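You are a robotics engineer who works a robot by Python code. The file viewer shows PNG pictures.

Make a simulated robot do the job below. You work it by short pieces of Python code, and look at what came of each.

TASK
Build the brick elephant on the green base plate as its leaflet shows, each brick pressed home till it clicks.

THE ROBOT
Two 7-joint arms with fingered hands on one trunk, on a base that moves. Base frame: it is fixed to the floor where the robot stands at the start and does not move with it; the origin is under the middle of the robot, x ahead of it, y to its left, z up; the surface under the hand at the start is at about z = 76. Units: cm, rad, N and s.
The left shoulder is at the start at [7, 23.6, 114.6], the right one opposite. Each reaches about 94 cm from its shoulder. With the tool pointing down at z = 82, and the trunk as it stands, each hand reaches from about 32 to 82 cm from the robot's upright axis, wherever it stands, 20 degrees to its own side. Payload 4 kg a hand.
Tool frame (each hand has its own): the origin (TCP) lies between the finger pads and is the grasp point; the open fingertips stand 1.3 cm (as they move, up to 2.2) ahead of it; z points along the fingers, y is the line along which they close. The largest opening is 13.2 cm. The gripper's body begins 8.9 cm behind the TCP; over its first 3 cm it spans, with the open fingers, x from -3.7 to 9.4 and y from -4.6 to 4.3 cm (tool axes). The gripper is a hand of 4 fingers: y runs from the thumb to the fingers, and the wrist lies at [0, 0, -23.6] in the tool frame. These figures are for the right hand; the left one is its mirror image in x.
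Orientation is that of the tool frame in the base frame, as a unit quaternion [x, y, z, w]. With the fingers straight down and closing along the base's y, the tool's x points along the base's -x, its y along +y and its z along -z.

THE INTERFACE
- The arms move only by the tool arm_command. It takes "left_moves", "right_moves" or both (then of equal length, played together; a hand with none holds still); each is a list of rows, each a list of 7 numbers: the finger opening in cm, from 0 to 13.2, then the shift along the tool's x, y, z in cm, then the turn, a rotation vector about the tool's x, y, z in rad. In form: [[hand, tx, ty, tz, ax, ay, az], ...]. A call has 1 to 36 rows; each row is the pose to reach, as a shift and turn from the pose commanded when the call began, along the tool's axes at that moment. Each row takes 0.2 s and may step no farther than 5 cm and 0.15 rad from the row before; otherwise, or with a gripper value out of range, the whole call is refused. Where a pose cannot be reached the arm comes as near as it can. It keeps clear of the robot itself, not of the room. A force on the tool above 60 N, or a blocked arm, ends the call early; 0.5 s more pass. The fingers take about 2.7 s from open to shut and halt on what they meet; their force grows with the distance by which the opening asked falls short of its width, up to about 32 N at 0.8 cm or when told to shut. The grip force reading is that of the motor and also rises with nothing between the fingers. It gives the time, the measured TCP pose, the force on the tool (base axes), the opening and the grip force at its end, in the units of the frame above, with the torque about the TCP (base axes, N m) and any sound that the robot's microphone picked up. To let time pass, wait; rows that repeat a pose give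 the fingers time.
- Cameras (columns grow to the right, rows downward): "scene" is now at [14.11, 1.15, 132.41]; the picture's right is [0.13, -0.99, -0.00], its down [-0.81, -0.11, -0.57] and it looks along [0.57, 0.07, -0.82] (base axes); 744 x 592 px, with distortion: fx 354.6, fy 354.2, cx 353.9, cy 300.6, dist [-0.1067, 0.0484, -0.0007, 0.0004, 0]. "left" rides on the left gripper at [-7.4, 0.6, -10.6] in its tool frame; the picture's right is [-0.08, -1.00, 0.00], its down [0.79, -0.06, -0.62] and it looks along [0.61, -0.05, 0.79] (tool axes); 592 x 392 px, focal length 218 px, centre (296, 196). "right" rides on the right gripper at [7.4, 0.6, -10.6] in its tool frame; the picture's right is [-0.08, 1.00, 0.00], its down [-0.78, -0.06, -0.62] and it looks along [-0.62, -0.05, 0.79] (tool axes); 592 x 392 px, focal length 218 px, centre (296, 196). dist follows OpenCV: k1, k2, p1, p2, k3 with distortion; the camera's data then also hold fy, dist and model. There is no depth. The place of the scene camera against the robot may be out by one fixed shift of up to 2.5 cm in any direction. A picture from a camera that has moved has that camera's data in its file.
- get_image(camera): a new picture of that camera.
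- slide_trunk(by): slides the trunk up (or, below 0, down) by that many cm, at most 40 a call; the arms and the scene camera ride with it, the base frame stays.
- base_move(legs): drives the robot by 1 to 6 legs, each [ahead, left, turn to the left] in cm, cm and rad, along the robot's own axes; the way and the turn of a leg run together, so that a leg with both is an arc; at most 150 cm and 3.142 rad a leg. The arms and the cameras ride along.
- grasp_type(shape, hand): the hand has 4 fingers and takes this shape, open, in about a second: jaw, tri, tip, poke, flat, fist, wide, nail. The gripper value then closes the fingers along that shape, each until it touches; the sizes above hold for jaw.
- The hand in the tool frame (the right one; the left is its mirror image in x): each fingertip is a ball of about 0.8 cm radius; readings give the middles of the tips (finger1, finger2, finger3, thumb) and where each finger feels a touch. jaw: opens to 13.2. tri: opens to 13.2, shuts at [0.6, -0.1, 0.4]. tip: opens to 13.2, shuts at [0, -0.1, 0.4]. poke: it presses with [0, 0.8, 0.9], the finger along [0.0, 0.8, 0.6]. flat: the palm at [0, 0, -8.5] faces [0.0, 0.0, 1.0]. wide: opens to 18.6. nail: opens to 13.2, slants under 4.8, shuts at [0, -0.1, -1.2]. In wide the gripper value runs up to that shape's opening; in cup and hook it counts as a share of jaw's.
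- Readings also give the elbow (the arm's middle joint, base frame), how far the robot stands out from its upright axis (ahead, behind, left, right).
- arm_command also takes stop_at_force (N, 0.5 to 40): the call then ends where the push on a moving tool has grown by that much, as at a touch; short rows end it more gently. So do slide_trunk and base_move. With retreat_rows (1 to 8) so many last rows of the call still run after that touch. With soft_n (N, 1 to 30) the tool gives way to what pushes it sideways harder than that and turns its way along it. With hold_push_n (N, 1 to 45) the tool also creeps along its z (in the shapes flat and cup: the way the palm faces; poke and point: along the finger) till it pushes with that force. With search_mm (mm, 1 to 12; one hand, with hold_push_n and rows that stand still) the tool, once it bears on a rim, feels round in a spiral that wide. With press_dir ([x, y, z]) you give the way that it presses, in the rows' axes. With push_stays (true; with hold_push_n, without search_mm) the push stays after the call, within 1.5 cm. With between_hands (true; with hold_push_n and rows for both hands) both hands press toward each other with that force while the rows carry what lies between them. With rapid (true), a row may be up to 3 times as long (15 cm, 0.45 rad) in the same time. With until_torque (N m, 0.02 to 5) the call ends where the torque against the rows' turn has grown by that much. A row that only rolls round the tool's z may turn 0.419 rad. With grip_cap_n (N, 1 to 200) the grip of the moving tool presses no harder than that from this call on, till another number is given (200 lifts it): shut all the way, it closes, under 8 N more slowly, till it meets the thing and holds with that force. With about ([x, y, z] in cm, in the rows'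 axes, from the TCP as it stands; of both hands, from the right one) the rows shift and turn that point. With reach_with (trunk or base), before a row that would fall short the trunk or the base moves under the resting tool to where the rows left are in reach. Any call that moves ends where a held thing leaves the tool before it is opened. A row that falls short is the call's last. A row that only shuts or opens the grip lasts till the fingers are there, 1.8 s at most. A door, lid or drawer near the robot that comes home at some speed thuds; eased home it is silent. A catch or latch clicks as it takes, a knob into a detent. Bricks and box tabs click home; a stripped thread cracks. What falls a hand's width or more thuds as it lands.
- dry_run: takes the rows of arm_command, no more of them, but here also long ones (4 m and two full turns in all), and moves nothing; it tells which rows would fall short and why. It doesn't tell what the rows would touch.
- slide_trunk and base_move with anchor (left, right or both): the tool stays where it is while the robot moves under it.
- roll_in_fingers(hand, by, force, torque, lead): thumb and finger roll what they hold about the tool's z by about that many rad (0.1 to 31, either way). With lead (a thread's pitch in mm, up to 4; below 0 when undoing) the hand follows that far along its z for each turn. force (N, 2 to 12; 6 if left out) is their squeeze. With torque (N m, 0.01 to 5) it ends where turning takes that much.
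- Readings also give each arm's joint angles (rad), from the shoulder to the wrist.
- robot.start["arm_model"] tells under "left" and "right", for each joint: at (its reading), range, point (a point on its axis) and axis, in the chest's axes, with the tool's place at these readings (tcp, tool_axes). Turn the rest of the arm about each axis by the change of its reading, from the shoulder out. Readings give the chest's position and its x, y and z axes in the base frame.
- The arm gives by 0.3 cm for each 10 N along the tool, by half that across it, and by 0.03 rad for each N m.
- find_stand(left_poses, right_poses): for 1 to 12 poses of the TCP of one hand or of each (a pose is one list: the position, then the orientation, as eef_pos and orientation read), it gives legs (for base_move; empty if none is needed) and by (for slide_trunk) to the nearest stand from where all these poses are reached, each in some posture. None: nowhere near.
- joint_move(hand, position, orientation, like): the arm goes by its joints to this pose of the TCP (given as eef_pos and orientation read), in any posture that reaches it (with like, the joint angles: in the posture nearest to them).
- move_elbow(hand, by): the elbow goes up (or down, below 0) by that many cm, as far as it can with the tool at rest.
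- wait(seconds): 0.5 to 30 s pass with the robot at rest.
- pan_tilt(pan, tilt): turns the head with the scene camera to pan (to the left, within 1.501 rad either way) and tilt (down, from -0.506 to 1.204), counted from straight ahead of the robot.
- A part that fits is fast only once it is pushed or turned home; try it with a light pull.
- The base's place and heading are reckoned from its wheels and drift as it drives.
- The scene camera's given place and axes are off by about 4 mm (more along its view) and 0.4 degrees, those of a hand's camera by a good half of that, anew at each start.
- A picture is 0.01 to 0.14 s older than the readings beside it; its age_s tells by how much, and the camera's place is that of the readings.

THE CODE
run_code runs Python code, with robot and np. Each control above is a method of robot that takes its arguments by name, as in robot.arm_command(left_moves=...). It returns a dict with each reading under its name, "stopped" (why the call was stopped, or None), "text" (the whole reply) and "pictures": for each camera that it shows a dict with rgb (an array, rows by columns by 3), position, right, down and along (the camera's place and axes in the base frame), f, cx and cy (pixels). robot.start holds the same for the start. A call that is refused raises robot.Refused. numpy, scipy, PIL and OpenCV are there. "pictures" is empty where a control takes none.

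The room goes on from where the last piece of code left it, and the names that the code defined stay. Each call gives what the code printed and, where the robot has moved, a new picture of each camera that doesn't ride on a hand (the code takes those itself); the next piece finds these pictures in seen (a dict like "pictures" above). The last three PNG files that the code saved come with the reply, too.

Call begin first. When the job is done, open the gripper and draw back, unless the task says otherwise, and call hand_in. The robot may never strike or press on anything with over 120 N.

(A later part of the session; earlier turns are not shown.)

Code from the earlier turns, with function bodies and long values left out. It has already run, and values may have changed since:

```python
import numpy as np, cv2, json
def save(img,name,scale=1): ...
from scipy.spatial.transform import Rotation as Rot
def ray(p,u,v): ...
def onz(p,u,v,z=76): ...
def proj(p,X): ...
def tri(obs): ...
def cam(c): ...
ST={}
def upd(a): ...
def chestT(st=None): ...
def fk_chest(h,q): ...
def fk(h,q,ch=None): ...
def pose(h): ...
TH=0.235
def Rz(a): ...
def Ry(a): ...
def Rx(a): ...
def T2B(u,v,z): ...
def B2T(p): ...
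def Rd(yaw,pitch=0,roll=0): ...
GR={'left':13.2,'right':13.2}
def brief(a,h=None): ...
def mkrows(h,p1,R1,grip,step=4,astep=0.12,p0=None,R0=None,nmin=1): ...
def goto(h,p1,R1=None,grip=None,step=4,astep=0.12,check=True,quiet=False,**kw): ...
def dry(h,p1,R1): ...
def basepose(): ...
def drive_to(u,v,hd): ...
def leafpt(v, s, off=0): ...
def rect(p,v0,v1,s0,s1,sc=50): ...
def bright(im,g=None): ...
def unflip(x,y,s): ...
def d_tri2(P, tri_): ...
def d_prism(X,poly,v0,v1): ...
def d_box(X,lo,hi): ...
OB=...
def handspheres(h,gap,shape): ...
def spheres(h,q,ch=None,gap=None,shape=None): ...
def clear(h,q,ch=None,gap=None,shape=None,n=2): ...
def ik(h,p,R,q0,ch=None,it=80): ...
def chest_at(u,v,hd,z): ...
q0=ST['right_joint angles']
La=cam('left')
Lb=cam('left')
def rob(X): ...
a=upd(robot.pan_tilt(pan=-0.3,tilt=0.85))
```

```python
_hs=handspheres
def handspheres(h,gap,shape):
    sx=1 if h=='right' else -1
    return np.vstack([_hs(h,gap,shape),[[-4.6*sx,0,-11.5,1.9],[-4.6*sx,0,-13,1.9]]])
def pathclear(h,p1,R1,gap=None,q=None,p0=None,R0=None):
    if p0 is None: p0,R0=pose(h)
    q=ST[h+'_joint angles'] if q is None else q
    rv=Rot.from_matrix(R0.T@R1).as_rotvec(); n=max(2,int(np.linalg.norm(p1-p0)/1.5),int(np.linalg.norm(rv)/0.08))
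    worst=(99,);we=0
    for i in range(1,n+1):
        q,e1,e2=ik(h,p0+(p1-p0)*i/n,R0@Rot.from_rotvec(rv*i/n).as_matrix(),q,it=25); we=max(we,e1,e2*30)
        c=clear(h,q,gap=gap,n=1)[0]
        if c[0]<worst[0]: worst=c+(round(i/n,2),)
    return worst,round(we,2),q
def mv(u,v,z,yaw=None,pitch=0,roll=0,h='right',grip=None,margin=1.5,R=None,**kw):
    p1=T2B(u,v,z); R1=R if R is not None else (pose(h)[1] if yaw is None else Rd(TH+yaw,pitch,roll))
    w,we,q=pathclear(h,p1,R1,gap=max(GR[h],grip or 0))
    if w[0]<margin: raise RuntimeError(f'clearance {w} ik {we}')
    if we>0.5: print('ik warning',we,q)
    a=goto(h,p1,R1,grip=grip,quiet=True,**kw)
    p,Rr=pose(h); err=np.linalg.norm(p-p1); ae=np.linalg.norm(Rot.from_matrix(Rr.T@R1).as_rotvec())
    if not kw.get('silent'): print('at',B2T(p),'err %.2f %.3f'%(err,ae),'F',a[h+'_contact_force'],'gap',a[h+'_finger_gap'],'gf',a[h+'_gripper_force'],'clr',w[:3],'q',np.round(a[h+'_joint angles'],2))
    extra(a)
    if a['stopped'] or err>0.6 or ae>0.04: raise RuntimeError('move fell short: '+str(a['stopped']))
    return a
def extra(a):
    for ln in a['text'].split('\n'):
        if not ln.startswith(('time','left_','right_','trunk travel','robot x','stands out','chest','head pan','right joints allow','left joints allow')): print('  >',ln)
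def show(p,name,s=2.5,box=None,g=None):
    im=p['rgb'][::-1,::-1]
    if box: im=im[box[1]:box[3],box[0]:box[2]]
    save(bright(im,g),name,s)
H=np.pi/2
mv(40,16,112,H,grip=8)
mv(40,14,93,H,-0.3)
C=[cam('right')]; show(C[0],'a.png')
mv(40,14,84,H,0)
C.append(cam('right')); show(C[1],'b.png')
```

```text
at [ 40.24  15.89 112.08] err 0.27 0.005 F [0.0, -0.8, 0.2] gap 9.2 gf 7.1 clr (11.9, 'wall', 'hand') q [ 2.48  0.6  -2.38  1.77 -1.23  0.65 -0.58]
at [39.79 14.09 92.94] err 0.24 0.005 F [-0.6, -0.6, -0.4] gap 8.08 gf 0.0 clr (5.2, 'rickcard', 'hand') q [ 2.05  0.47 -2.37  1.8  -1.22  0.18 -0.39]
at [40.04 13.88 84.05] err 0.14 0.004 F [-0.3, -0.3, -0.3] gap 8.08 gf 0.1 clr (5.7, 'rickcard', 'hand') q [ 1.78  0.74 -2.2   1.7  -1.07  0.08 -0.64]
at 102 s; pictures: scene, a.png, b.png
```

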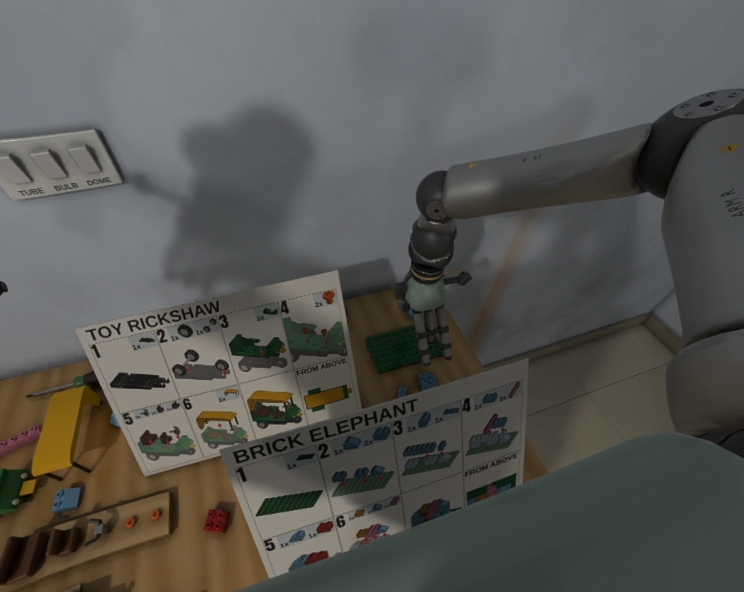

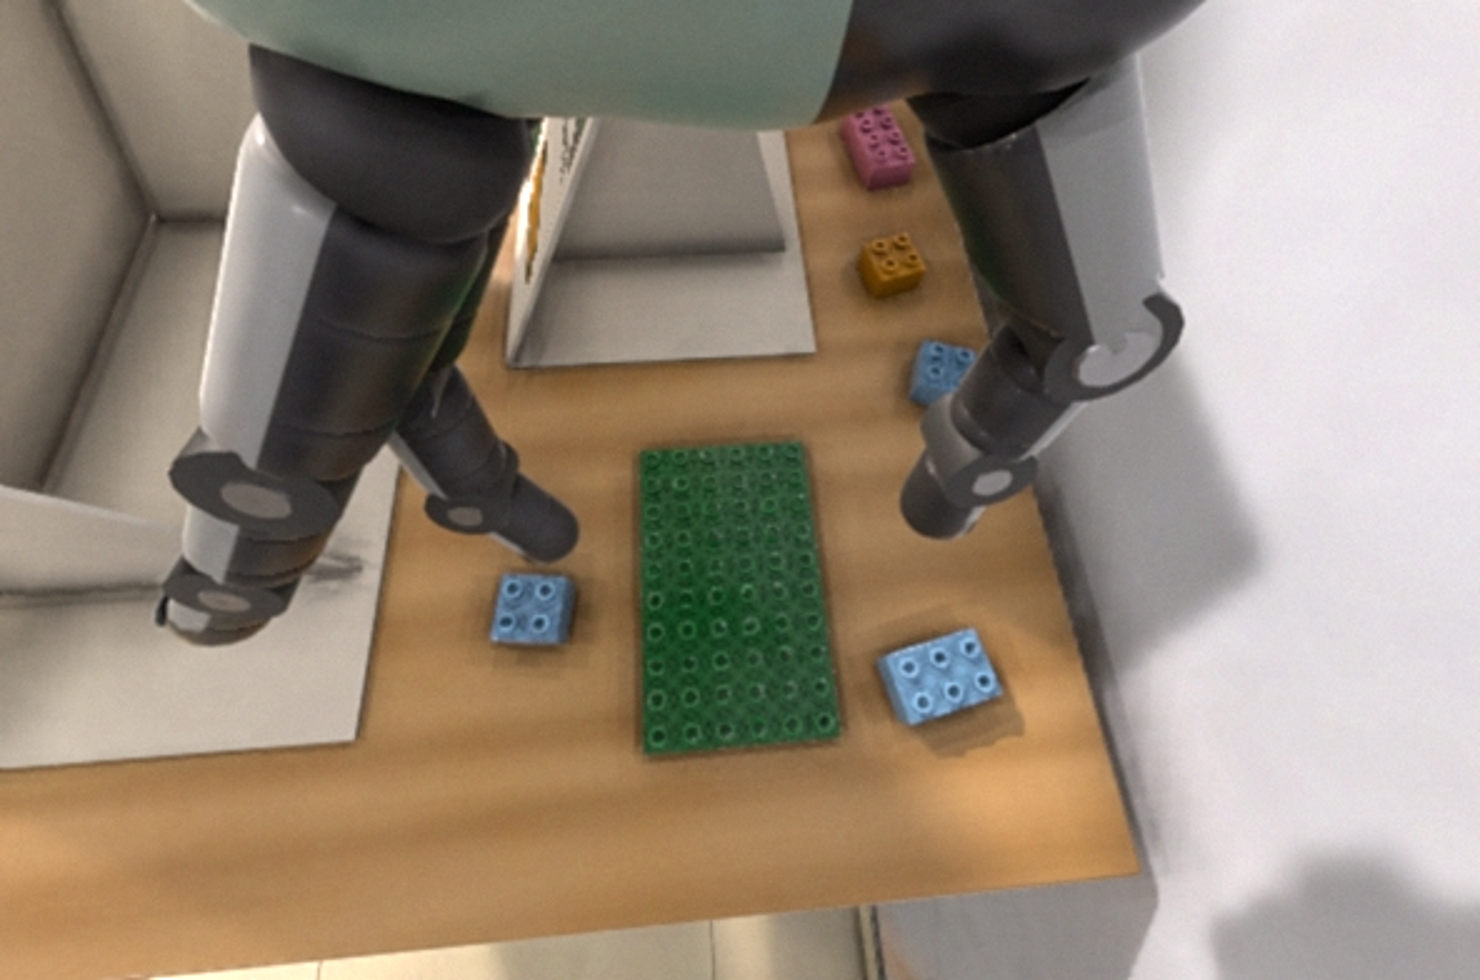

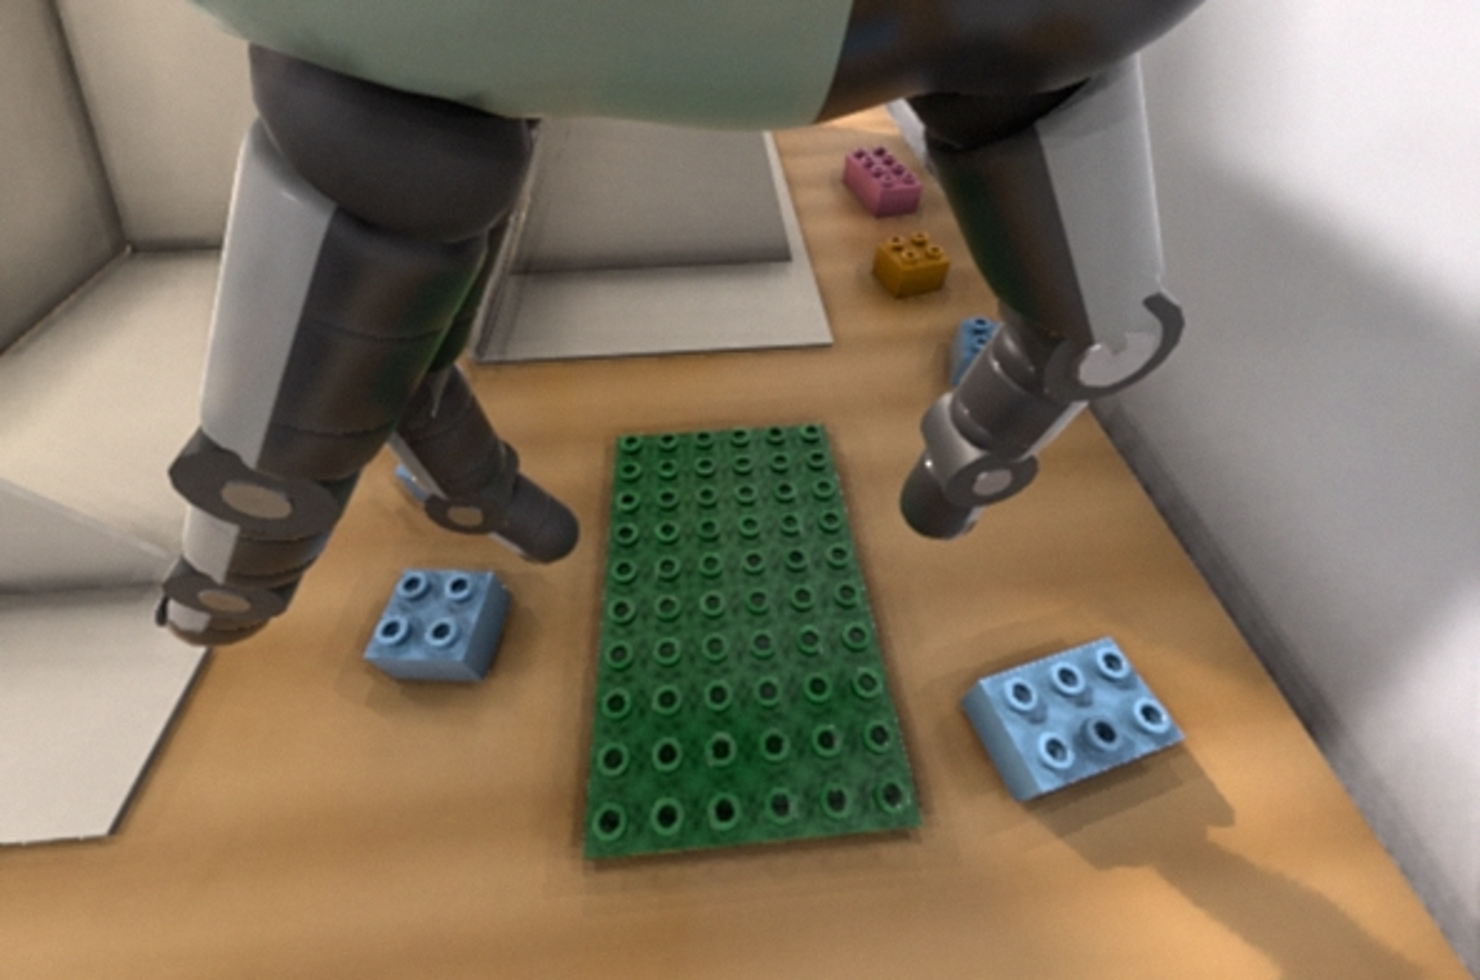

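```python
from scipy.optimize import least_squares
from scipy import ndimage as ndi
PIT=1.6
def snap(h='right'):
    p=cam(h); p=dict(p); tp,tR=pose(h); p['tp']=tp; p['tR']=tR; p['base']=basepose(); return p
for c_,k in zip(C,[0,1]): pass
def camR(p):
    A=np.stack([p['right'],p['down'],p['along']],1); u,_,vt=np.linalg.svd(A); return u@vt
def gray(p):
    if 'g' not in p: p['g']=np.log(p['rgb'].astype(np.float32).max(2)*0.5+p['rgb'].astype(np.float32).mean(2)*0.5+6)
    return p['g']
def patch(p,X,ex,ey,half=1.2,res=0.03,img=None):
    t=np.arange(-half,half+1e-6,res); A,B=np.meshgrid(t,t)
    uv=proj(p,X+A.reshape(-1,1)*ex+B.reshape(-1,1)*ey).reshape(A.shape+(2,)).astype(np.float32)
    return cv2.remap(gray(p) if img is None else img,uv[...,0],uv[...,1],cv2.INTER_CUBIC,borderMode=cv2.BORDER_REPLICATE)
_t=np.arange(-0.6,0.6+1e-6,0.03); _r=np.hypot(*np.meshgrid(_t,_t))
TPL=np.exp(-((_r-0.40)/0.075)**2)-0.55*np.exp(-((_r-0.18)/0.12)**2)-0.25*np.exp(-((_r-0.57)/0.06)**2); TPL=((TPL-TPL[_r<0.62].mean())*(_r<0.62)).astype(np.float32)
def findstud(p,X,ex=np.array([1.,0,0]),ey=np.array([0,1.,0]),rng=0.6):
    P=patch(p,X,ex,ey,0.6+rng); M=cv2.matchTemplate(P,TPL,cv2.TM_CCOEFF_NORMED)
    i,j=np.unravel_index(np.argmax(M),M.shape); c=(M.shape[0]-1)/2
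    if i in(0,M.shape[0]-1) or j in(0,M.shape[1]-1): return None,0
    di=0.5*(M[i-1,j]-M[i+1,j])/(M[i-1,j]-2*M[i,j]+M[i+1,j]); dj=0.5*(M[i,j-1]-M[i,j+1])/(M[i,j-1]-2*M[i,j]+M[i,j+1])
    return proj(p,X+ex*(j+dj-c)*0.03+ey*(i+di-c)*0.03)[0],float(M[i,j])
# plate frame: a along columns i (leaflet right = -v), b along rows j (+u), z up
def platepts(PL,ij,dz=0):
    ij=np.atleast_2d(np.array(ij,float)); L=np.c_[(ij[:,0]-4.5)*PIT,(ij[:,1]-2.5)*PIT,np.zeros(len(ij))+dz]
    return L@Rz(PL[3]).T+PL[:3]
ALL=[(i,j) for i in range(10) for j in range(6)]
for xy in [(630,441),(810,432),(608,821),(893,795)]: print(B2T(onz(C[1],*unflip(*xy,2.5),76.8)))
CAL=[snap()]
for u,v,z,yaw,pt in [(40,10,81,H,0),(40,18,81,H,0.15),(40,14,84,H,-0.3),(40,14,83,H-0.5,0),(40,14,84,H-1.0,0),(41,12,84,H+0.5,0),(40,13,89,H+0.3,0.1),(40,12,88,H,0)]:
    mv(u,v,z,yaw,pt); CAL.append(snap())
```

```text
[35.84 23.3  76.8 ]
[43.92 23.24 76.8 ]
[35.91  8.72 76.8 ]
[44.06  8.76 76.8 ]
at [40.08  9.89 81.  ] err 0.14 0.008 F [0.4, 0.3, -0.2] gap 8.08 gf 0.1 clr (8.9, 'elgus', 'hand') q [ 1.7   0.81 -2.19  1.64 -1.03  0.05 -0.75]
at [40.03 18.28 81.18] err 0.34 0.007 F [0.5, 0.2, 0.2] gap 8.08 gf 0.0 clr (6.7, 'rickcard', 'hand') q [ 1.64  0.76 -2.1   1.66 -0.97  0.1  -0.68]
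at [39.84 13.8  83.92] err 0.27 0.006 F [-0.1, -0.3, -0.3] gap 8.08 gf 0.0 clr (5.0, 'rickcard', 'wrist') q [ 1.73  0.53 -2.19  1.66 -1.29 -0.05 -0.46]
at [40.11 13.94 82.92] err 0.15 0.004 F [-0.9, -0.8, 0.2] gap 8.08 gf 0.1 clr (5.8, 'rickcard', 'hand') q [ 1.65  0.78 -2.06  1.67 -1.14  0.02 -0.19]
at [40.   14.05 84.  ] err 0.05 0.005 F [0.0, 0.4, -0.1] gap 8.08 gf 0.0 clr (5.2, 'rickcard', 'hand') q [ 1.66  0.8  -2.01  1.7  -1.18  0.01  0.32]
at [41.14 12.04 83.99] err 0.15 0.006 F [0.5, -0.6, -0.3] gap 8.08 gf 0.0 clr (5.2, 'rickcard', 'hand') q [ 1.79  0.76 -2.23  1.66 -1.05  0.11 -1.19]
at [39.7  12.99 89.07] err 0.31 0.009 F [-0.8, -0.2, 0.0] gap 8.08 gf 0.0 clr (11.0, 'rickcard', 'hand') q [ 1.86  0.85 -2.14  1.74 -1.13  0.2  -1.  ]
at [40.11 11.91 87.9 ] err 0.17 0.005 F [-0.7, 1.1, 0.6] gap 8.08 gf 0.1 clr (10.6, 'elgus', 'hand') q [ 1.82  0.82 -2.12  1.73 -1.18  0.11 -0.68]
at 113 s; pictures: scene
```

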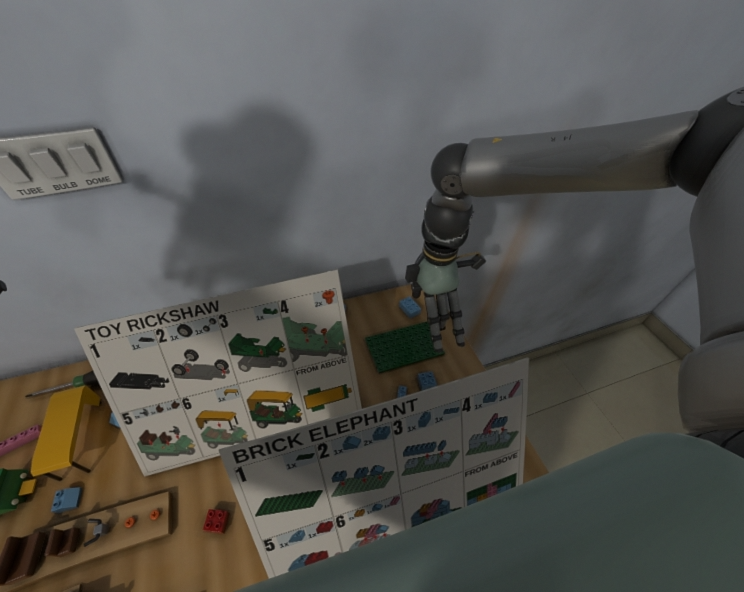

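```python
PL=np.r_[T2B(39.93,16.0,76.9),TH-np.pi/2]
def fitplate(p,PL0,ij=ALL,thr=0.45,rng=0.6,free='xyzw'):
    obs=[]
    X=platepts(PL0,ij)
    for k,x in zip(ij,X):
        uv=proj(p,x)[0]
        if not(8<uv[0]<584 and 8<uv[1]<384): continue
        w,s=findstud(p,x,rng=rng)
        if s>thr: obs.append((k,w,s))
    ij_=np.array([o[0] for o in obs]);uv=np.array([o[1] for o in obs])
    idx=['xyzw'.index(c) for c in free]
    def f(x):
        P=PL0.copy();P[idx]=x; return (proj(p,platepts(P,ij_))-uv).ravel()
    s=least_squares(f,PL0[idx],loss='cauchy',f_scale=0.5); P=PL0.copy();P[idx]=s.x
    e=np.linalg.norm(f(s.x).reshape(-1,2),axis=1); ok=e<1.2
    return P,ij_[ok],uv[ok],float(np.sqrt(np.mean(e[ok]**2)))
OBS=[]
for p in CAL:
    P,ij,uv,e=fitplate(p,PL); P,ij,uv,e=fitplate(p,P,rng=0.3); OBS.append((ij,uv))
    print(B2T(P[:3]),round(np.degrees(P[3]-TH+H),2),len(ij),round(e,2),'cam in tool',p['tR'].T@(p['position']-p['tp']),(p['tR'].T@camR(p))[:,2].round(4).tolist())
def overlay(p,pts,s=4,box=None,col=(255,0,0),lines=None,g=None):
    im=cv2.resize(bright(p['rgb'],g),None,fx=s,fy=s,interpolation=cv2.INTER_CUBIC)
    for uv in pts: cv2.circle(im,tuple(np.round((uv+0.5)*s-0.5).astype(int)),2,col,-1)
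    for ln,c in (lines or []):
        q=np.round(((proj(p,ln)+0.5)*s-0.5)*16).astype(np.int32); cv2.polylines(im,[q],False,c,1,cv2.LINE_AA,4)
    im=im[::-1,::-1]
    if box: im=im[int(box[1]*s):int(box[3]*s),int(box[0]*s):int(box[2]*s)]
    return np.ascontiguousarray(im)
save(overlay(CAL[2],OBS[2][1],4,(170,130,430,392)),'a.png')
```

```text
[39.95 15.92 77.04] 0.29 60 0.12 cam in tool [  7.46   0.64 -10.55] [-0.6144, -0.048, 0.7875]
[40.08 15.9  77.04] 0.09 54 0.16 cam in tool [  7.4    0.54 -10.57] [-0.6139, -0.0469, 0.788]
[39.92 15.93 77.13] 0.24 49 0.17 cam in tool [  7.54   0.64 -10.48] [-0.6146, -0.0476, 0.7874]
[39.92 15.88 76.85] 0.18 60 0.13 cam in tool [  7.38   0.61 -10.43] [-0.6166, -0.0477, 0.7858]
[40.15 15.86 77.04] 0.3 57 0.13 cam in tool [  7.47   0.66 -10.5 ] [-0.6177, -0.0489, 0.7849]
[40.21 15.62 77.02] 0.38 56 0.15 cam in tool [  7.5    0.59 -10.52] [-0.6147, -0.0471, 0.7874]
[39.77 15.9  76.97] 0.39 56 0.12 cam in tool [  7.29   0.78 -10.52] [-0.6144, -0.0478, 0.7876]
[39.84 16.06 77.1 ] 0.31 54 0.13 cam in tool [  7.3    0.53 -10.55] [-0.6146, -0.0478, 0.7874]
[40.05 16.01 77.04] 0.37 54 0.15 cam in tool [  7.28   0.6  -10.49] [-0.6148, -0.0465, 0.7873]
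at 113 s; pictures: a.png
```

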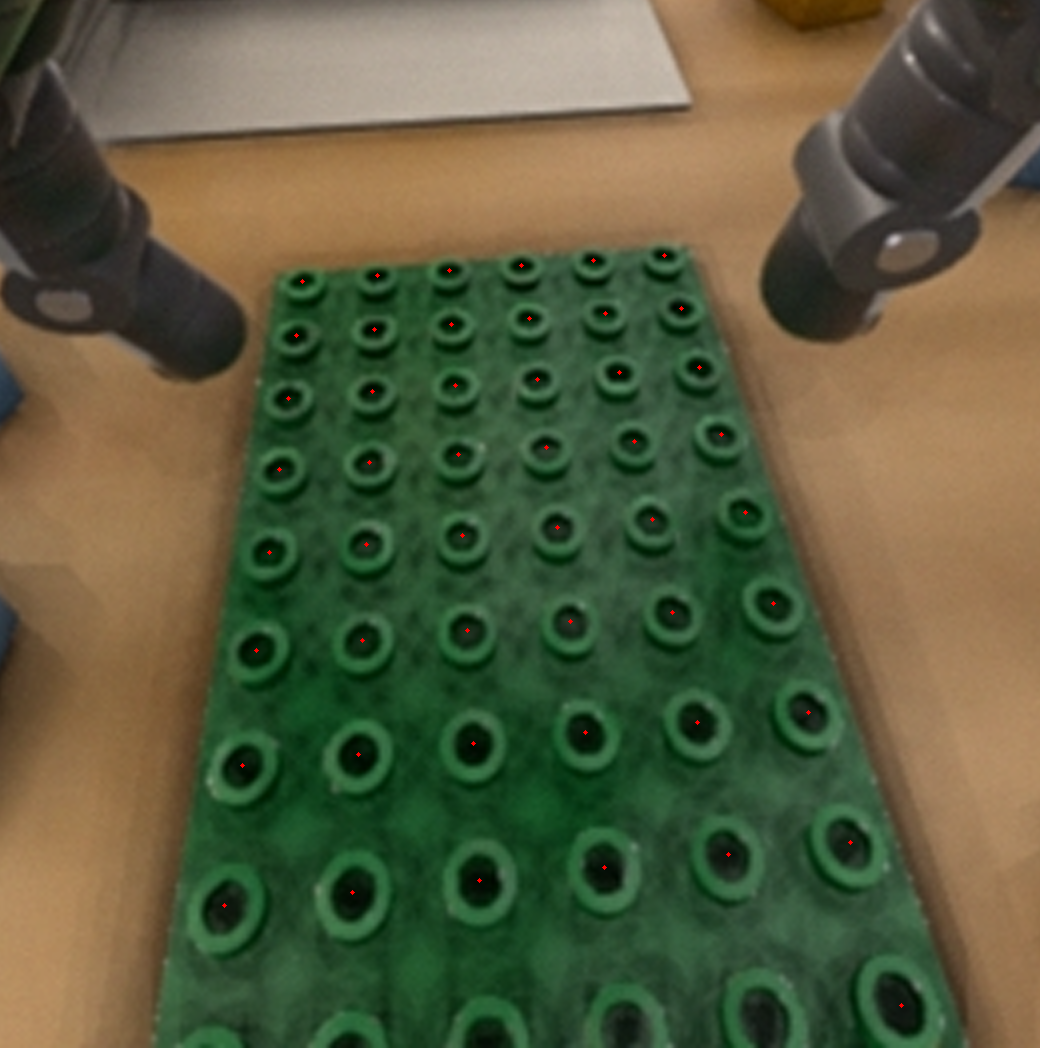

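```python
def Kof(p): return np.array([[p['f'],0,p['cx']],[0,p['f'],p['cy']],[0,0,1.]])
def pnp(p,L,uv,P0):
    # L local pts; P0 = x,y,z,yaw guess in base; returns R,t object->camera
    Rc=camR(p); R0=Rc.T@Rz(P0[3]); t0=Rc.T@(P0[:3]-p['position'])
    def f(x):
        c=L@(Rot.from_rotvec(x[:3]).as_matrix()@R0).T+x[3:]
        return (c[:,:2]/c[:,2:]*p['f']+[p['cx'],p['cy']]-uv).ravel()
    s=least_squares(f,np.r_[0,0,0,t0],loss='soft_l1',f_scale=0.3)
    return Rot.from_rotvec(s.x[:3]).as_matrix()@R0,s.x[3:],np.sqrt(np.mean(f(s.x)**2))
def ploc(ij): ij=np.atleast_2d(np.array(ij,float)); return np.c_[(ij[:,0]-4.5)*PIT,(ij[:,1]-2.5)*PIT,np.zeros(len(ij))]
PN=[pnp(p,ploc(o[0]),o[1],PL) for p,o in zip(CAL,OBS)]
print([round(x[2],3) for x in PN])
NOM_t=np.mean([p['tR'].T@(p['position']-p['tp']) for p in CAL],0)
NOM_R=Rot.from_matrix([p['tR'].T@camR(p) for p in CAL]).mean().as_matrix()
print(NOM_t,NOM_R.round(4).tolist())
def tcp_from_cam(p):
    R=camR(p)@NOM_R.T; return p['position']-R@NOM_t,R
def he(x,pr=True):
    dt=x[:3];dr=x[3:6];P=x[6:10];sc=x[10]; r=[]
    Rm=NOM_R@Rot.from_rotvec(dr).as_matrix(); tm=NOM_t+dt
    for p,(R,t,_) in zip(CAL,PN):
        Rc=Rz(P[3])@R.T; pc=P[:3]-Rc@(t*sc); Rt=Rc@Rm.T; pt=pc-Rt@tm
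        for (a_,b_) in[(p['tp'],p['tR']),tcp_from_cam(p)]:
            r+=list((pt-a_)/0.08)+list(Rot.from_matrix(Rt@b_.T).as_rotvec()/0.003)
    r+=list(dt/0.2)+list(dr/0.004)+[(sc-1)/0.01]
    return np.array(r)
s=least_squares(he,np.r_[np.zeros(6),PL,1]); cov=np.linalg.inv(s.jac.T@s.jac)
np.set_printoptions(precision=3)
print(s.x,np.sqrt(np.diag(cov))); print(B2T(s.x[6:9]),np.degrees(s.x[9]-TH+H))
print((s.fun[:-7].reshape(-1,2,6)*np.r_[[0.08]*3,[0.003]*3]).std(0))
np.set_printoptions(precision=2)
HE=s.x.copy()
```

```text
[np.float64(0.062), np.float64(0.077), np.float64(0.096), np.float64(0.087), np.float64(0.077), np.float64(0.099), np.float64(0.07), np.float64(0.079), np.float64(0.076)]
[  7.4    0.62 -10.51] [[-0.0775, -0.7847, -0.6151], [0.997, -0.0612, -0.0476], [-0.0003, -0.6169, 0.787]]
[  0.375  -0.012  -0.146   0.      0.004   0.003  77.473 -31.49   77.185  -1.332   0.999] [0.059 0.053 0.128 0.001 0.002 0.003 0.048 0.046 0.144 0.003 0.005]
[39.89  15.549 77.185] 0.24278077655139224
[[0.081 0.056 0.041 0.002 0.002 0.002]
 [0.044 0.037 0.038 0.002 0.002 0.002]]
at 113 s; pictures: none, as the robot has not moved
```

```python
MT=NOM_t+HE[:3]; MR=NOM_R@Rot.from_rotvec(HE[3:6]).as_matrix()
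def fix(p):
    if p.get('fixed'): return p
    t2,R2=tcp_from_cam(p)
    if 'tp' in p:
        t=0.7*t2+0.3*p['tp']; R=Rot.from_matrix([R2,p['tR']]).mean().as_matrix()
    else: t,R=t2,R2
    q=dict(p); Rc=R@MR; q.update(position=t+R@MT,right=Rc[:,0],down=Rc[:,1],along=Rc[:,2],tp=t,tR=R,fixed=True); return q
def look():
    p=fix(snap()); p['tips']=np.array(ST['right_fingertips']); return p
BH=1.92; SHT=0.46
# brick local frame: x along columns (n), y along rows (m); origin = middle of footprint at stud-top height; slope falls toward +x
KIND={'22':(2,2,False),'23':(3,2,False),'26':(6,2,False),'12':(1,2,False),'16':(1,6,False),'24':(2,4,False),'sl':(2,2,True)}
def bstuds(k):
    n,m,sl=KIND[k]; return np.array([[(i-(n-1)/2)*PIT,(j-(m-1)/2)*PIT,0] for i in range(1 if sl else n) for j in range(m)])
SLIP=0.4
def bmesh(k):
    n,m,sl=KIND[k]; a=n*PIT/2-0.01;b=m*PIT/2-0.01;t=-SHT;z0=t-BH
    prof=[(-a,z0),(a,z0),(a,z0+SLIP),(0,t),(-a,t)] if sl else [(-a,z0),(a,z0),(a,t),(-a,t)]
    N=len(prof); V=np.array([[x,-b,z] for x,z in prof]+[[x,b,z] for x,z in prof])
    F=[list(range(N)),list(range(2*N-1,N-1,-1))]+[[i,i+N,(i+1)%N+N,(i+1)%N] for i in range(N)]
    return V,F
def bedges(k,R,t,camp):
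    V,F=bmesh(k); W=V@R.T+t; E=set()
    for f in F:
        nrm=np.cross(W[f[1]]-W[f[0]],W[f[2]]-W[f[1]])
        if nrm@(camp-W[f[0]])>0:
            for i in range(len(f)): E.add(tuple(sorted((f[i],f[(i+1)%len(f)]))))
    return V,sorted(E)
def blines(p,k,R,t,col=(255,255,0),studs=True):
    V,E=bedges(k,R,t,p['position']); W=V@R.T+t; L=[(W[list(e)],col) for e in E]
    th=np.linspace(0,2*np.pi,17); c=np.c_[np.cos(th),np.sin(th),0*th]*0.47
    if studs: L+=[((s+c)@R.T+t,col) for s in bstuds(k)]
    return L
def fitbrick(ps,k,P0,free='xyw',thr=0.4,rng=0.6):
    if isinstance(ps,dict): ps=[ps]
    P=np.array(P0,float); idx=['xyzw'.index(c) for c in free]; S=bstuds(k)
    for rg in(rng,0.3):
        obs=[]
        for p in ps:
            for s_ in S:
                x=Rz(P[3])@s_+P[:3]; uv=proj(p,x)[0]
                if not(8<uv[0]<584 and 8<uv[1]<384): continue
                w,sc=findstud(p,x,rng=rg)
                if sc>thr: obs.append((p,s_,w,sc))
        if len(obs)<2: print('too few studs',len(obs)); return P,len(obs),9
        def f(x):
            Q=P.copy();Q[idx]=x; return np.concatenate([proj(p,Rz(Q[3])@s_+Q[:3])[0]-w for p,s_,w,_ in obs])
        s=least_squares(f,P[idx],loss='soft_l1',f_scale=0.7); P[idx]=s.x
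    return P,len(obs),round(float(np.sqrt(np.mean(f(s.x)**2))),2)
def pT(P): return np.r_[B2T(P[:3]),np.degrees(P[3]-TH)]
def PB(u,v,z,deg): return np.r_[T2B(u,v,z),TH+np.radians(deg)]
CF=[fix(p) for p in CAL]; C=[fix(p) for p in C]
PL=HE[6:10].copy()
for n,xys in dict(b22a=[(412,583),(458,585),(390,630),(441,632)],b23=[(1019,693),(1112,662),(1055,748),(1150,716)],org=[(897,241),(920,238),(908,256),(934,251)]).items():
    print(n,[B2T(onz(C[1],*unflip(*xy,2.5),78.6))[:2].round(2).tolist() for xy in xys])
for n,xy in dict(rg1=(553,258),rg2=(782,249),rb1=(507,367),rb2=(815,352),eg1=(0,597),eg2=(358,566),eg3=(155,217),eb=(356,740),corner=(1141,873),edge=(1035,485)).items(): print(n,B2T(onz(C[0],*unflip(*xy,2.5),76.3)))
for a_,b_ in [((782,249),(790,260)),((815,352),(832,343)),((356,740),(108,835))]: 
    X,e=tri([(C[0],*unflip(*a_,2.5)),(C[1],*unflip(*b_,2.5))]); print(B2T(X),e)
```

```text
b22a [[29.15, 15.49], [30.7, 15.3], [28.94, 13.86], [30.56, 13.66]]
b23 [[47.84, 10.45], [50.97, 11.13], [48.25, 8.94], [51.27, 9.55]]
org [[50.81, 35.98], [52.23, 36.2], [51.01, 34.31], [52.61, 34.71]]
rg1 [29.32 38.47 76.3 ]
rg2 [44.95 38.46 76.3 ]
rb1 [26.92 29.94 76.3 ]
rb2 [46.21 29.94 76.3 ]
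eg1 [ 2.07 17.41 76.3 ]
eg2 [20.01 17.84 76.3 ]
eg3 [ 2.03 43.48 76.3 ]
eb [21.4   9.23 76.3 ]
corner [57.7   1.03 76.3 ]
edge [57.92 20.1  76.3 ]
[44.99 38.39 76.36] [[-0.3, -0.0], [0.3, -0.0]]
[46.22 29.97 76.26] [[0.0, 0.0], [-0.0, 0.0]]
[21.46  9.19 76.47] [[0.4, -0.5], [-1.0, 0.8]]
at 113 s; pictures: none, as the robot has not moved
```

```python
OB['rickgus']=lambda X:np.minimum(d_prism(X,[(27.4,76),(45.3,76),(39.5,98)],38,39),d_prism(X,[(27.4,76),(45.3,76),(39.5,98)],61,62.5))
OB['elgus']=lambda X:np.minimum(d_prism(X,[(3.5,76),(20.4,76),(15,98)],16.8,18),d_prism(X,[(3.5,76),(20.4,76),(15,98)],42,44))
B={}
for n,k,P0 in [('b22a','22',PB(29.85,14.6,78.6,-8)),('b23','23',PB(49.6,10.0,78.6,12))]:
    for p in CF: 
        P,c,e=fitbrick(p,k,P0,'xyzw'); print(n,pT(P),c,e)
    B[n],c,e=fitbrick(CF,k,P0,'xyzw'); print('ALL',n,pT(B[n]),c,e)
p=CF[1]
L=blines(p,'22',Rz(B['b22a'][3]),B['b22a'][:3])+blines(p,'23',Rz(B['b23'][3]),B['b23'][:3])
for dz,col in[(-0.46,(255,0,0)),(-0.46-0.48,(255,0,255))]: L.append((platepts(PL,[(-.5,-.5),(9.5,-.5),(9.5,5.5),(-.5,5.5),(-.5,-.5)],dz),col))
save(overlay(p,[],4,(90,110,520,330),lines=L),'a.png')
save(overlay(CF[4],[],3,(60,60,560,392)),'b.png')
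```

```text
b22a [29.79 14.66 78.52 -6.64] 4 0.05
too few studs 1
b22a [29.85 14.6  78.6  -8.  ] 1 9
b22a [29.8  14.67 78.59 -6.53] 4 0.03
b22a [29.77 14.68 78.49 -6.5 ] 3 0.02
b22a [29.87 14.6  78.62 -6.44] 4 0.04
b22a [29.79 14.6  78.55 -6.44] 2 0.0
b22a [30.02 14.51 78.61 -6.22] 2 0.0
b22a [29.83 14.64 78.62 -6.33] 4 0.06
b22a [29.91 14.64 78.61 -6.5 ] 4 0.04
ALL b22a [29.83 14.64 78.57 -6.72] 28 0.5
b23 [49.76 10.1  78.35 12.56] 6 0.12
b23 [49.83 10.02 78.46 12.54] 6 0.08
b23 [49.75 10.12 78.43 12.44] 5 0.1
b23 [49.74 10.07 78.28 12.56] 6 0.15
b23 [49.81 10.1  78.38 12.54] 6 0.04
too few studs 0
b23 [49.6 10.  78.6 12. ] 0 9
b23 [49.82 10.08 78.33 12.63] 6 0.1
b23 [49.73 10.18 78.4  12.65] 6 0.02
b23 [49.85 10.14 78.33 12.71] 6 0.04
ALL b23 [49.79 10.11 78.36 12.54] 46 0.73
at 113 s; pictures: a.png, b.png
```

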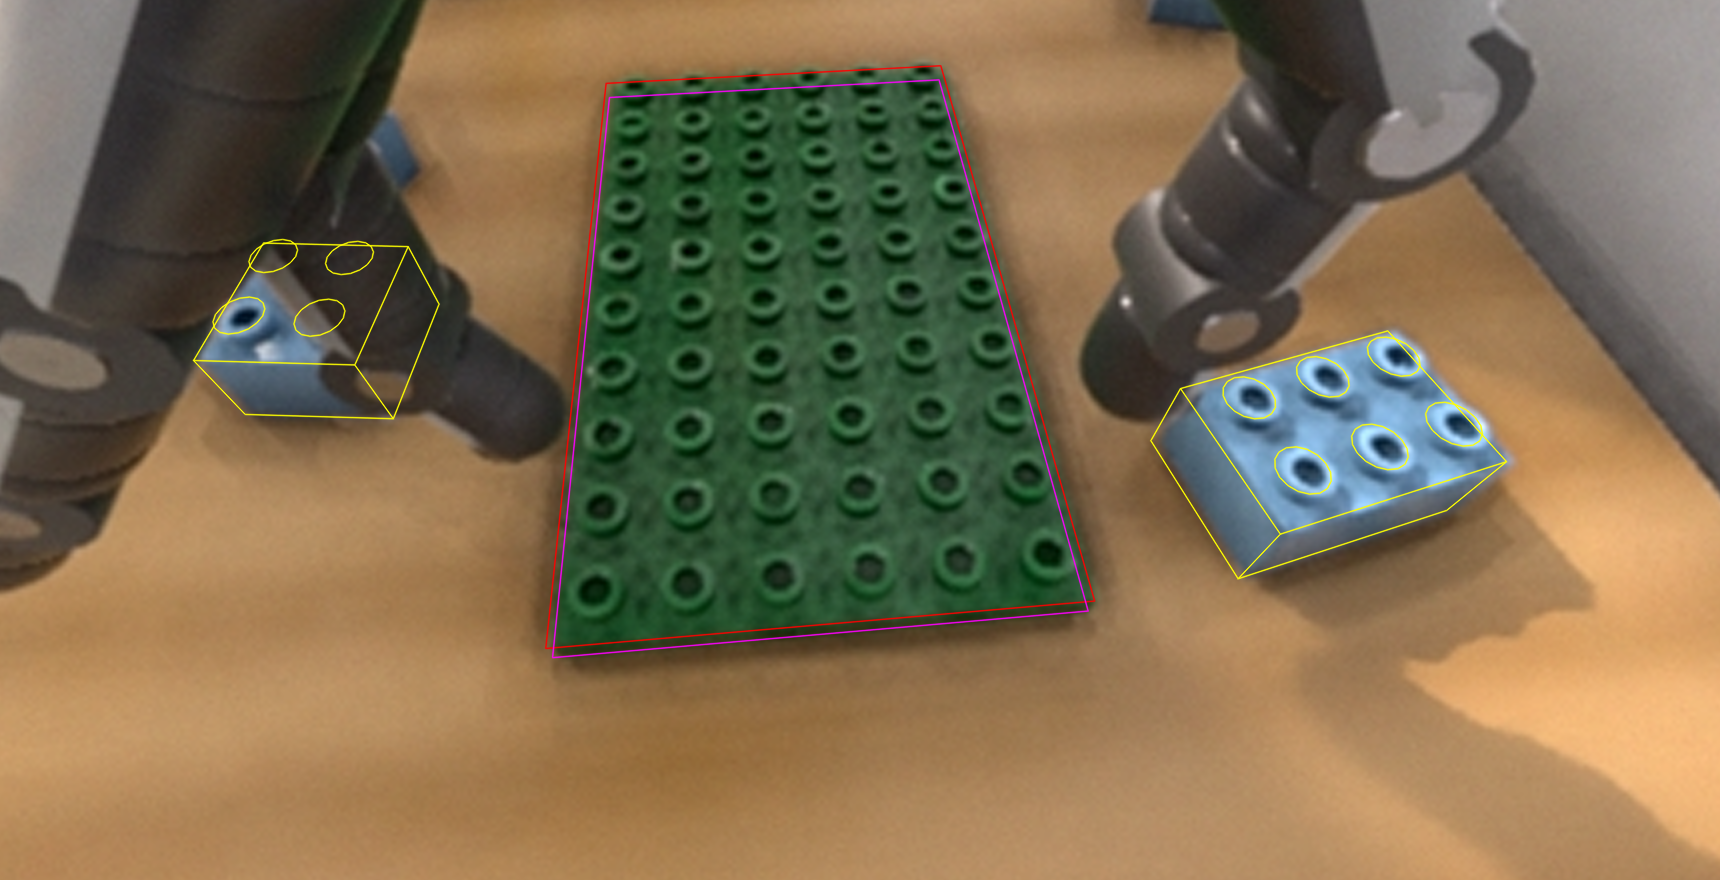

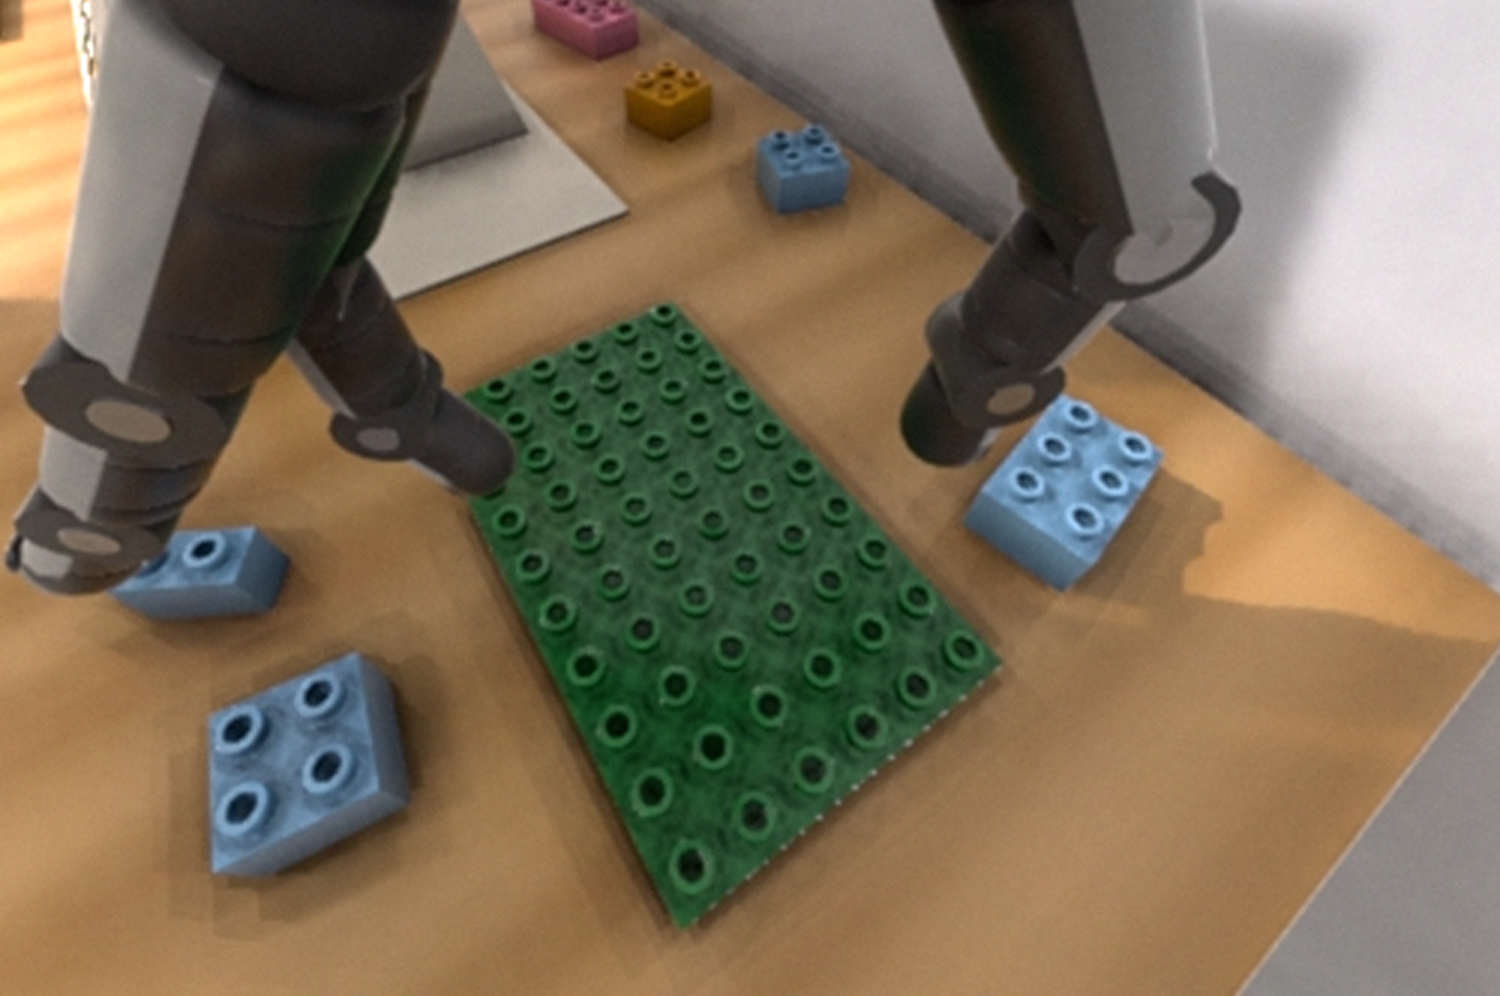

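```python
ZT=76.08; ZS=ZT+BH+SHT
GC=np.array([0,-0.08,0.4])   # pinch centre in the tool frame
def cmd(rows,h='right',**kw):
    a=upd(robot.arm_command(**{h+'_moves':rows},**kw)); GR[h]=rows[-1][0]; return a
def rep(a,h='right'):
    print('at',B2T(pose(h)[0]),'F',a[h+'_contact_force'],'M',a[h+'_moment'],'gap',a[h+'_finger_gap'],'gf',a[h+'_gripper_force'],'STOP: '+str(a['stopped']) if a['stopped'] else ''); extra(a)
def servo(p,t,R,grip=None,step=2,hold=1,margin=0.5,**kw):
    g=GR['right'] if grip is None else grip
    w,we,q=pathclear('right',t,R,gap=max(g,ST['right_finger_gap']))
    if w[0]<margin or we>0.5: raise RuntimeError(f'clearance {w} ik {we}')
    rows=mkrows('right',t,R,g,step,0.1,p['tp'],p['tR']); rows+= [rows[-1]]*hold
    a=cmd(rows,**kw); rep(a); return a
def setgrip(g,n=2,**kw):
    a=cmd([[float(g),0,0,0,0,0,0]]*n,**kw); rep(a); return a
def grasp_pose(P,k_turn,off=(0,0),hgt=1.45,pitch=0):
    # tool yaw = brick yaw + k_turn*90deg ; off = pinch point in the brick frame
    R=Rd(P[3]+k_turn*H,pitch); c=P[:3]+Rz(P[3])@[off[0],off[1],-SHT-BH+hgt]
    return c-R@GC,R
def crop(p,X,w=130,h=100):
    c=proj(p,X)[0]; x=int(591-c[0]);y=int(391-c[1]); x=min(max(x,w),592-w); y=min(max(y,h),392-h); return (x-w,y-h,x+w,y+h)
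def tiplines(p):
    th=np.linspace(0,2*np.pi,25); L=[]
    for t in p['tips']:
        X=p['tp']+p['tR']@t; d=X-p['position'];d/=np.linalg.norm(d); e1=np.cross(d,p['down']);e1/=np.linalg.norm(e1);e2=np.cross(d,e1)
        L.append((X+0.8*(np.outer(np.cos(th),e1)+np.outer(np.sin(th),e2)),(0,255,255)))
    return L
t,R=grasp_pose(B['b22a'],2)
setgrip(5)
u,v,z=B2T(t); mv(u+2,v,86,R=R); mv(u,v,81.5,R=R)
p=look(); P,c,e=fitbrick(p,'22',B['b22a'],'xyzw'); print(pT(P),c,e)
save(overlay(p,[],4,(110,100,480,330),lines=blines(p,'22',Rz(P[3]),P[:3])+tiplines(p)),'a.png')
```

```text
at [40.11 11.95 87.92] F [-0.2, -0.3, 0.7] M [0.03, -0.01, 0.0] gap 4.9 gf 0.0 
at [31.82 14.56 85.87] err 0.13 0.007 F [0.8, -0.2, -0.5] gap 4.9 gf 0.0 clr (8.0, 'elcard', 'hand') q [ 1.83  0.89 -2.19  2.04 -1.13 -0.03 -1.94]
at [29.78 14.57 81.81] err 0.31 0.004 F [-1.0, 0.7, 0.8] gap 4.9 gf 0.0 clr (7.0, 'elgus', 'hand') q [ 1.7   0.92 -2.15  2.05 -1.1  -0.15 -1.95]
[29.8  14.65 78.51 -6.56] 4 0.04
at 119 s; pictures: scene, a.png
```

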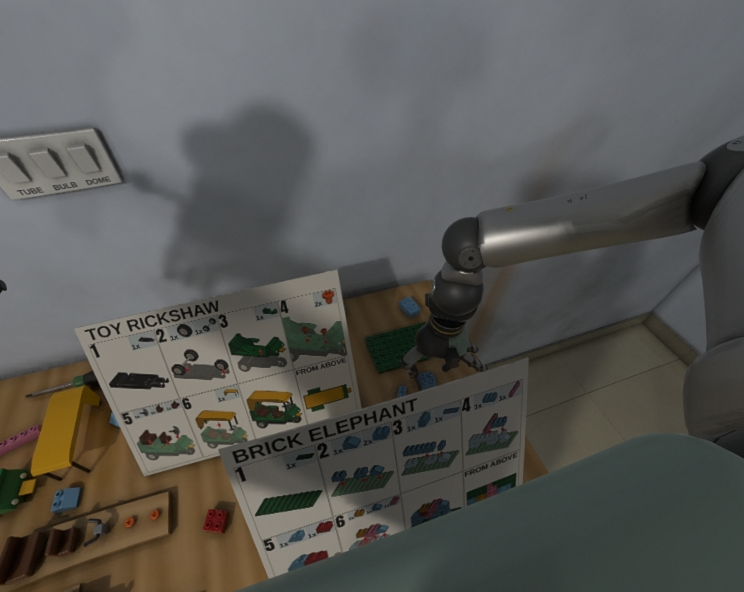

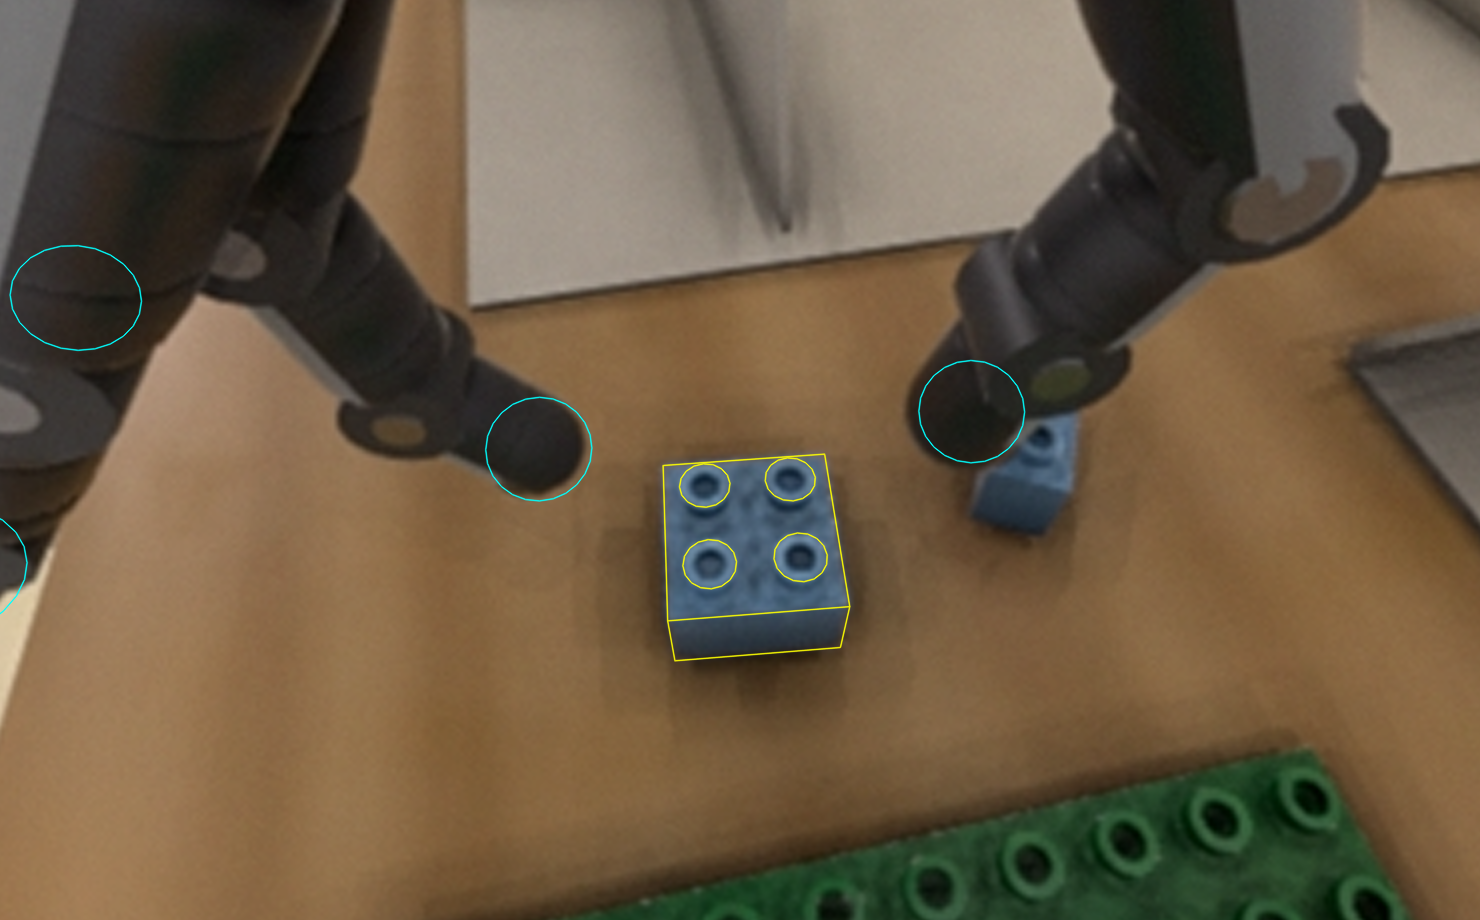

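```python
t,R=grasp_pose(P,2)
a=servo(p,t,R,grip=4.5,step=1,stop_at_force=4)
p=look(); P,c,e=fitbrick(p,'22',P,'xyzw'); print(pT(P),c,e,'in tool',p['tR'].T@(P[:3]-p['tp']))
im1=overlay(p,[],5,crop(p,P[:3],110,70),lines=blines(p,'22',Rz(P[3]),P[:3])+tiplines(p))
a=setgrip(0,2); print(a['text'])
p=look(); P,c,e=fitbrick(p,'22',P,'xyzw'); print(pT(P),c,e,'in tool',p['tR'].T@(P[:3]-p['tp']))
im2=overlay(p,[],5,crop(p,P[:3],110,70),lines=blines(p,'22',Rz(P[3]),P[:3])+tiplines(p))
save(np.vstack([im1,im2]),'a.png')
```

```text
at [29.79 14.61 77.78] F [-0.2, -0.2, 0.1] M [-0.02, 0.0, -0.01] gap 4.48 gf 0.0 
[29.88 14.7  78.55 -6.51] 4 0.05 in tool [ 0.06 -0.08 -0.62]
at [29.79 14.62 77.79] F [0.5, 0.5, -0.1] M [0.02, 0.01, -0.02] gap 2.68 gf 31.5 
time: 122.7
left_eef_pos: [53.21, 23.11, 121.15]
left_orientation: [-0.263, 0.957, 0.033, 0.118]
left_contact_force: [-0.6, -0.1, 0.3]
left_mean force: [0.04, -0.05, 0.08]
left_moment: [-0.02, -0.01, -0.01]
left_finger_gap: 13.19
left_gripper_force: 0.0
left_shape: jaw
left_fingertips: [[-2.25, 7.42, 0.52], [-0.03, 7.33, 0.48], [2.32, 7.41, 0.45], [0.03, -7.6, 0.4]]
left_joint angles: [2.972, 0.904, -2.351, 2.217, -1.456, 0.602, -1.792]
left_elbow: [21.24, 33.41, 147.71]
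right_eef_pos: [67.87, -34.74, 77.79]
right_orientation: [0.998, 0.062, 0.001, 0.0]
right_contact_force: [0.5, 0.5, -0.1]
right_mean force: [0.0, -0.04, 0.09]
right_moment: [0.02, 0.01, -0.02]
right_finger_gap: 2.68
right_gripper_force: 31.5
right_shape: tip
right_fingertips: [[2.3, 8.83, -0.22], [0.02, 2.0, 0.54], [-2.34, 8.75, -0.21], [-0.04, -2.21, 0.23]]
right_touch: [-, [0.04, 1.53, 0.43], -, [0.02, -1.65, 0.34]]
right_joint angles: [1.604, 0.89, -2.169, 1.974, -1.026, -0.197, -2.007]
right_elbow: [61.41, -58.28, 124.25]
right joints allow a turn about the tool's z of: [5.061, -1.047]
trunk travel left (down, up): [-73.2, 20.8]
robot x, y, heading: [20.16, -17.67, 0.235]
stands out: [52.6, 28.8, 57.5, 57.1]
chest position: [20.24, -17.69, 125.09]
chest axes: [[0.9725, 0.2328, -0.0027], [-0.2328, 0.9725, 0.0], [0.0026, 0.0007, 1.0]]
head pan, tilt: [-0.3, 0.848]
[29.82 14.56 78.63 -6.5 ] 4 0.13 in tool [ 0.02  0.08 -0.69]
at 123 s; pictures: scene, a.png
```

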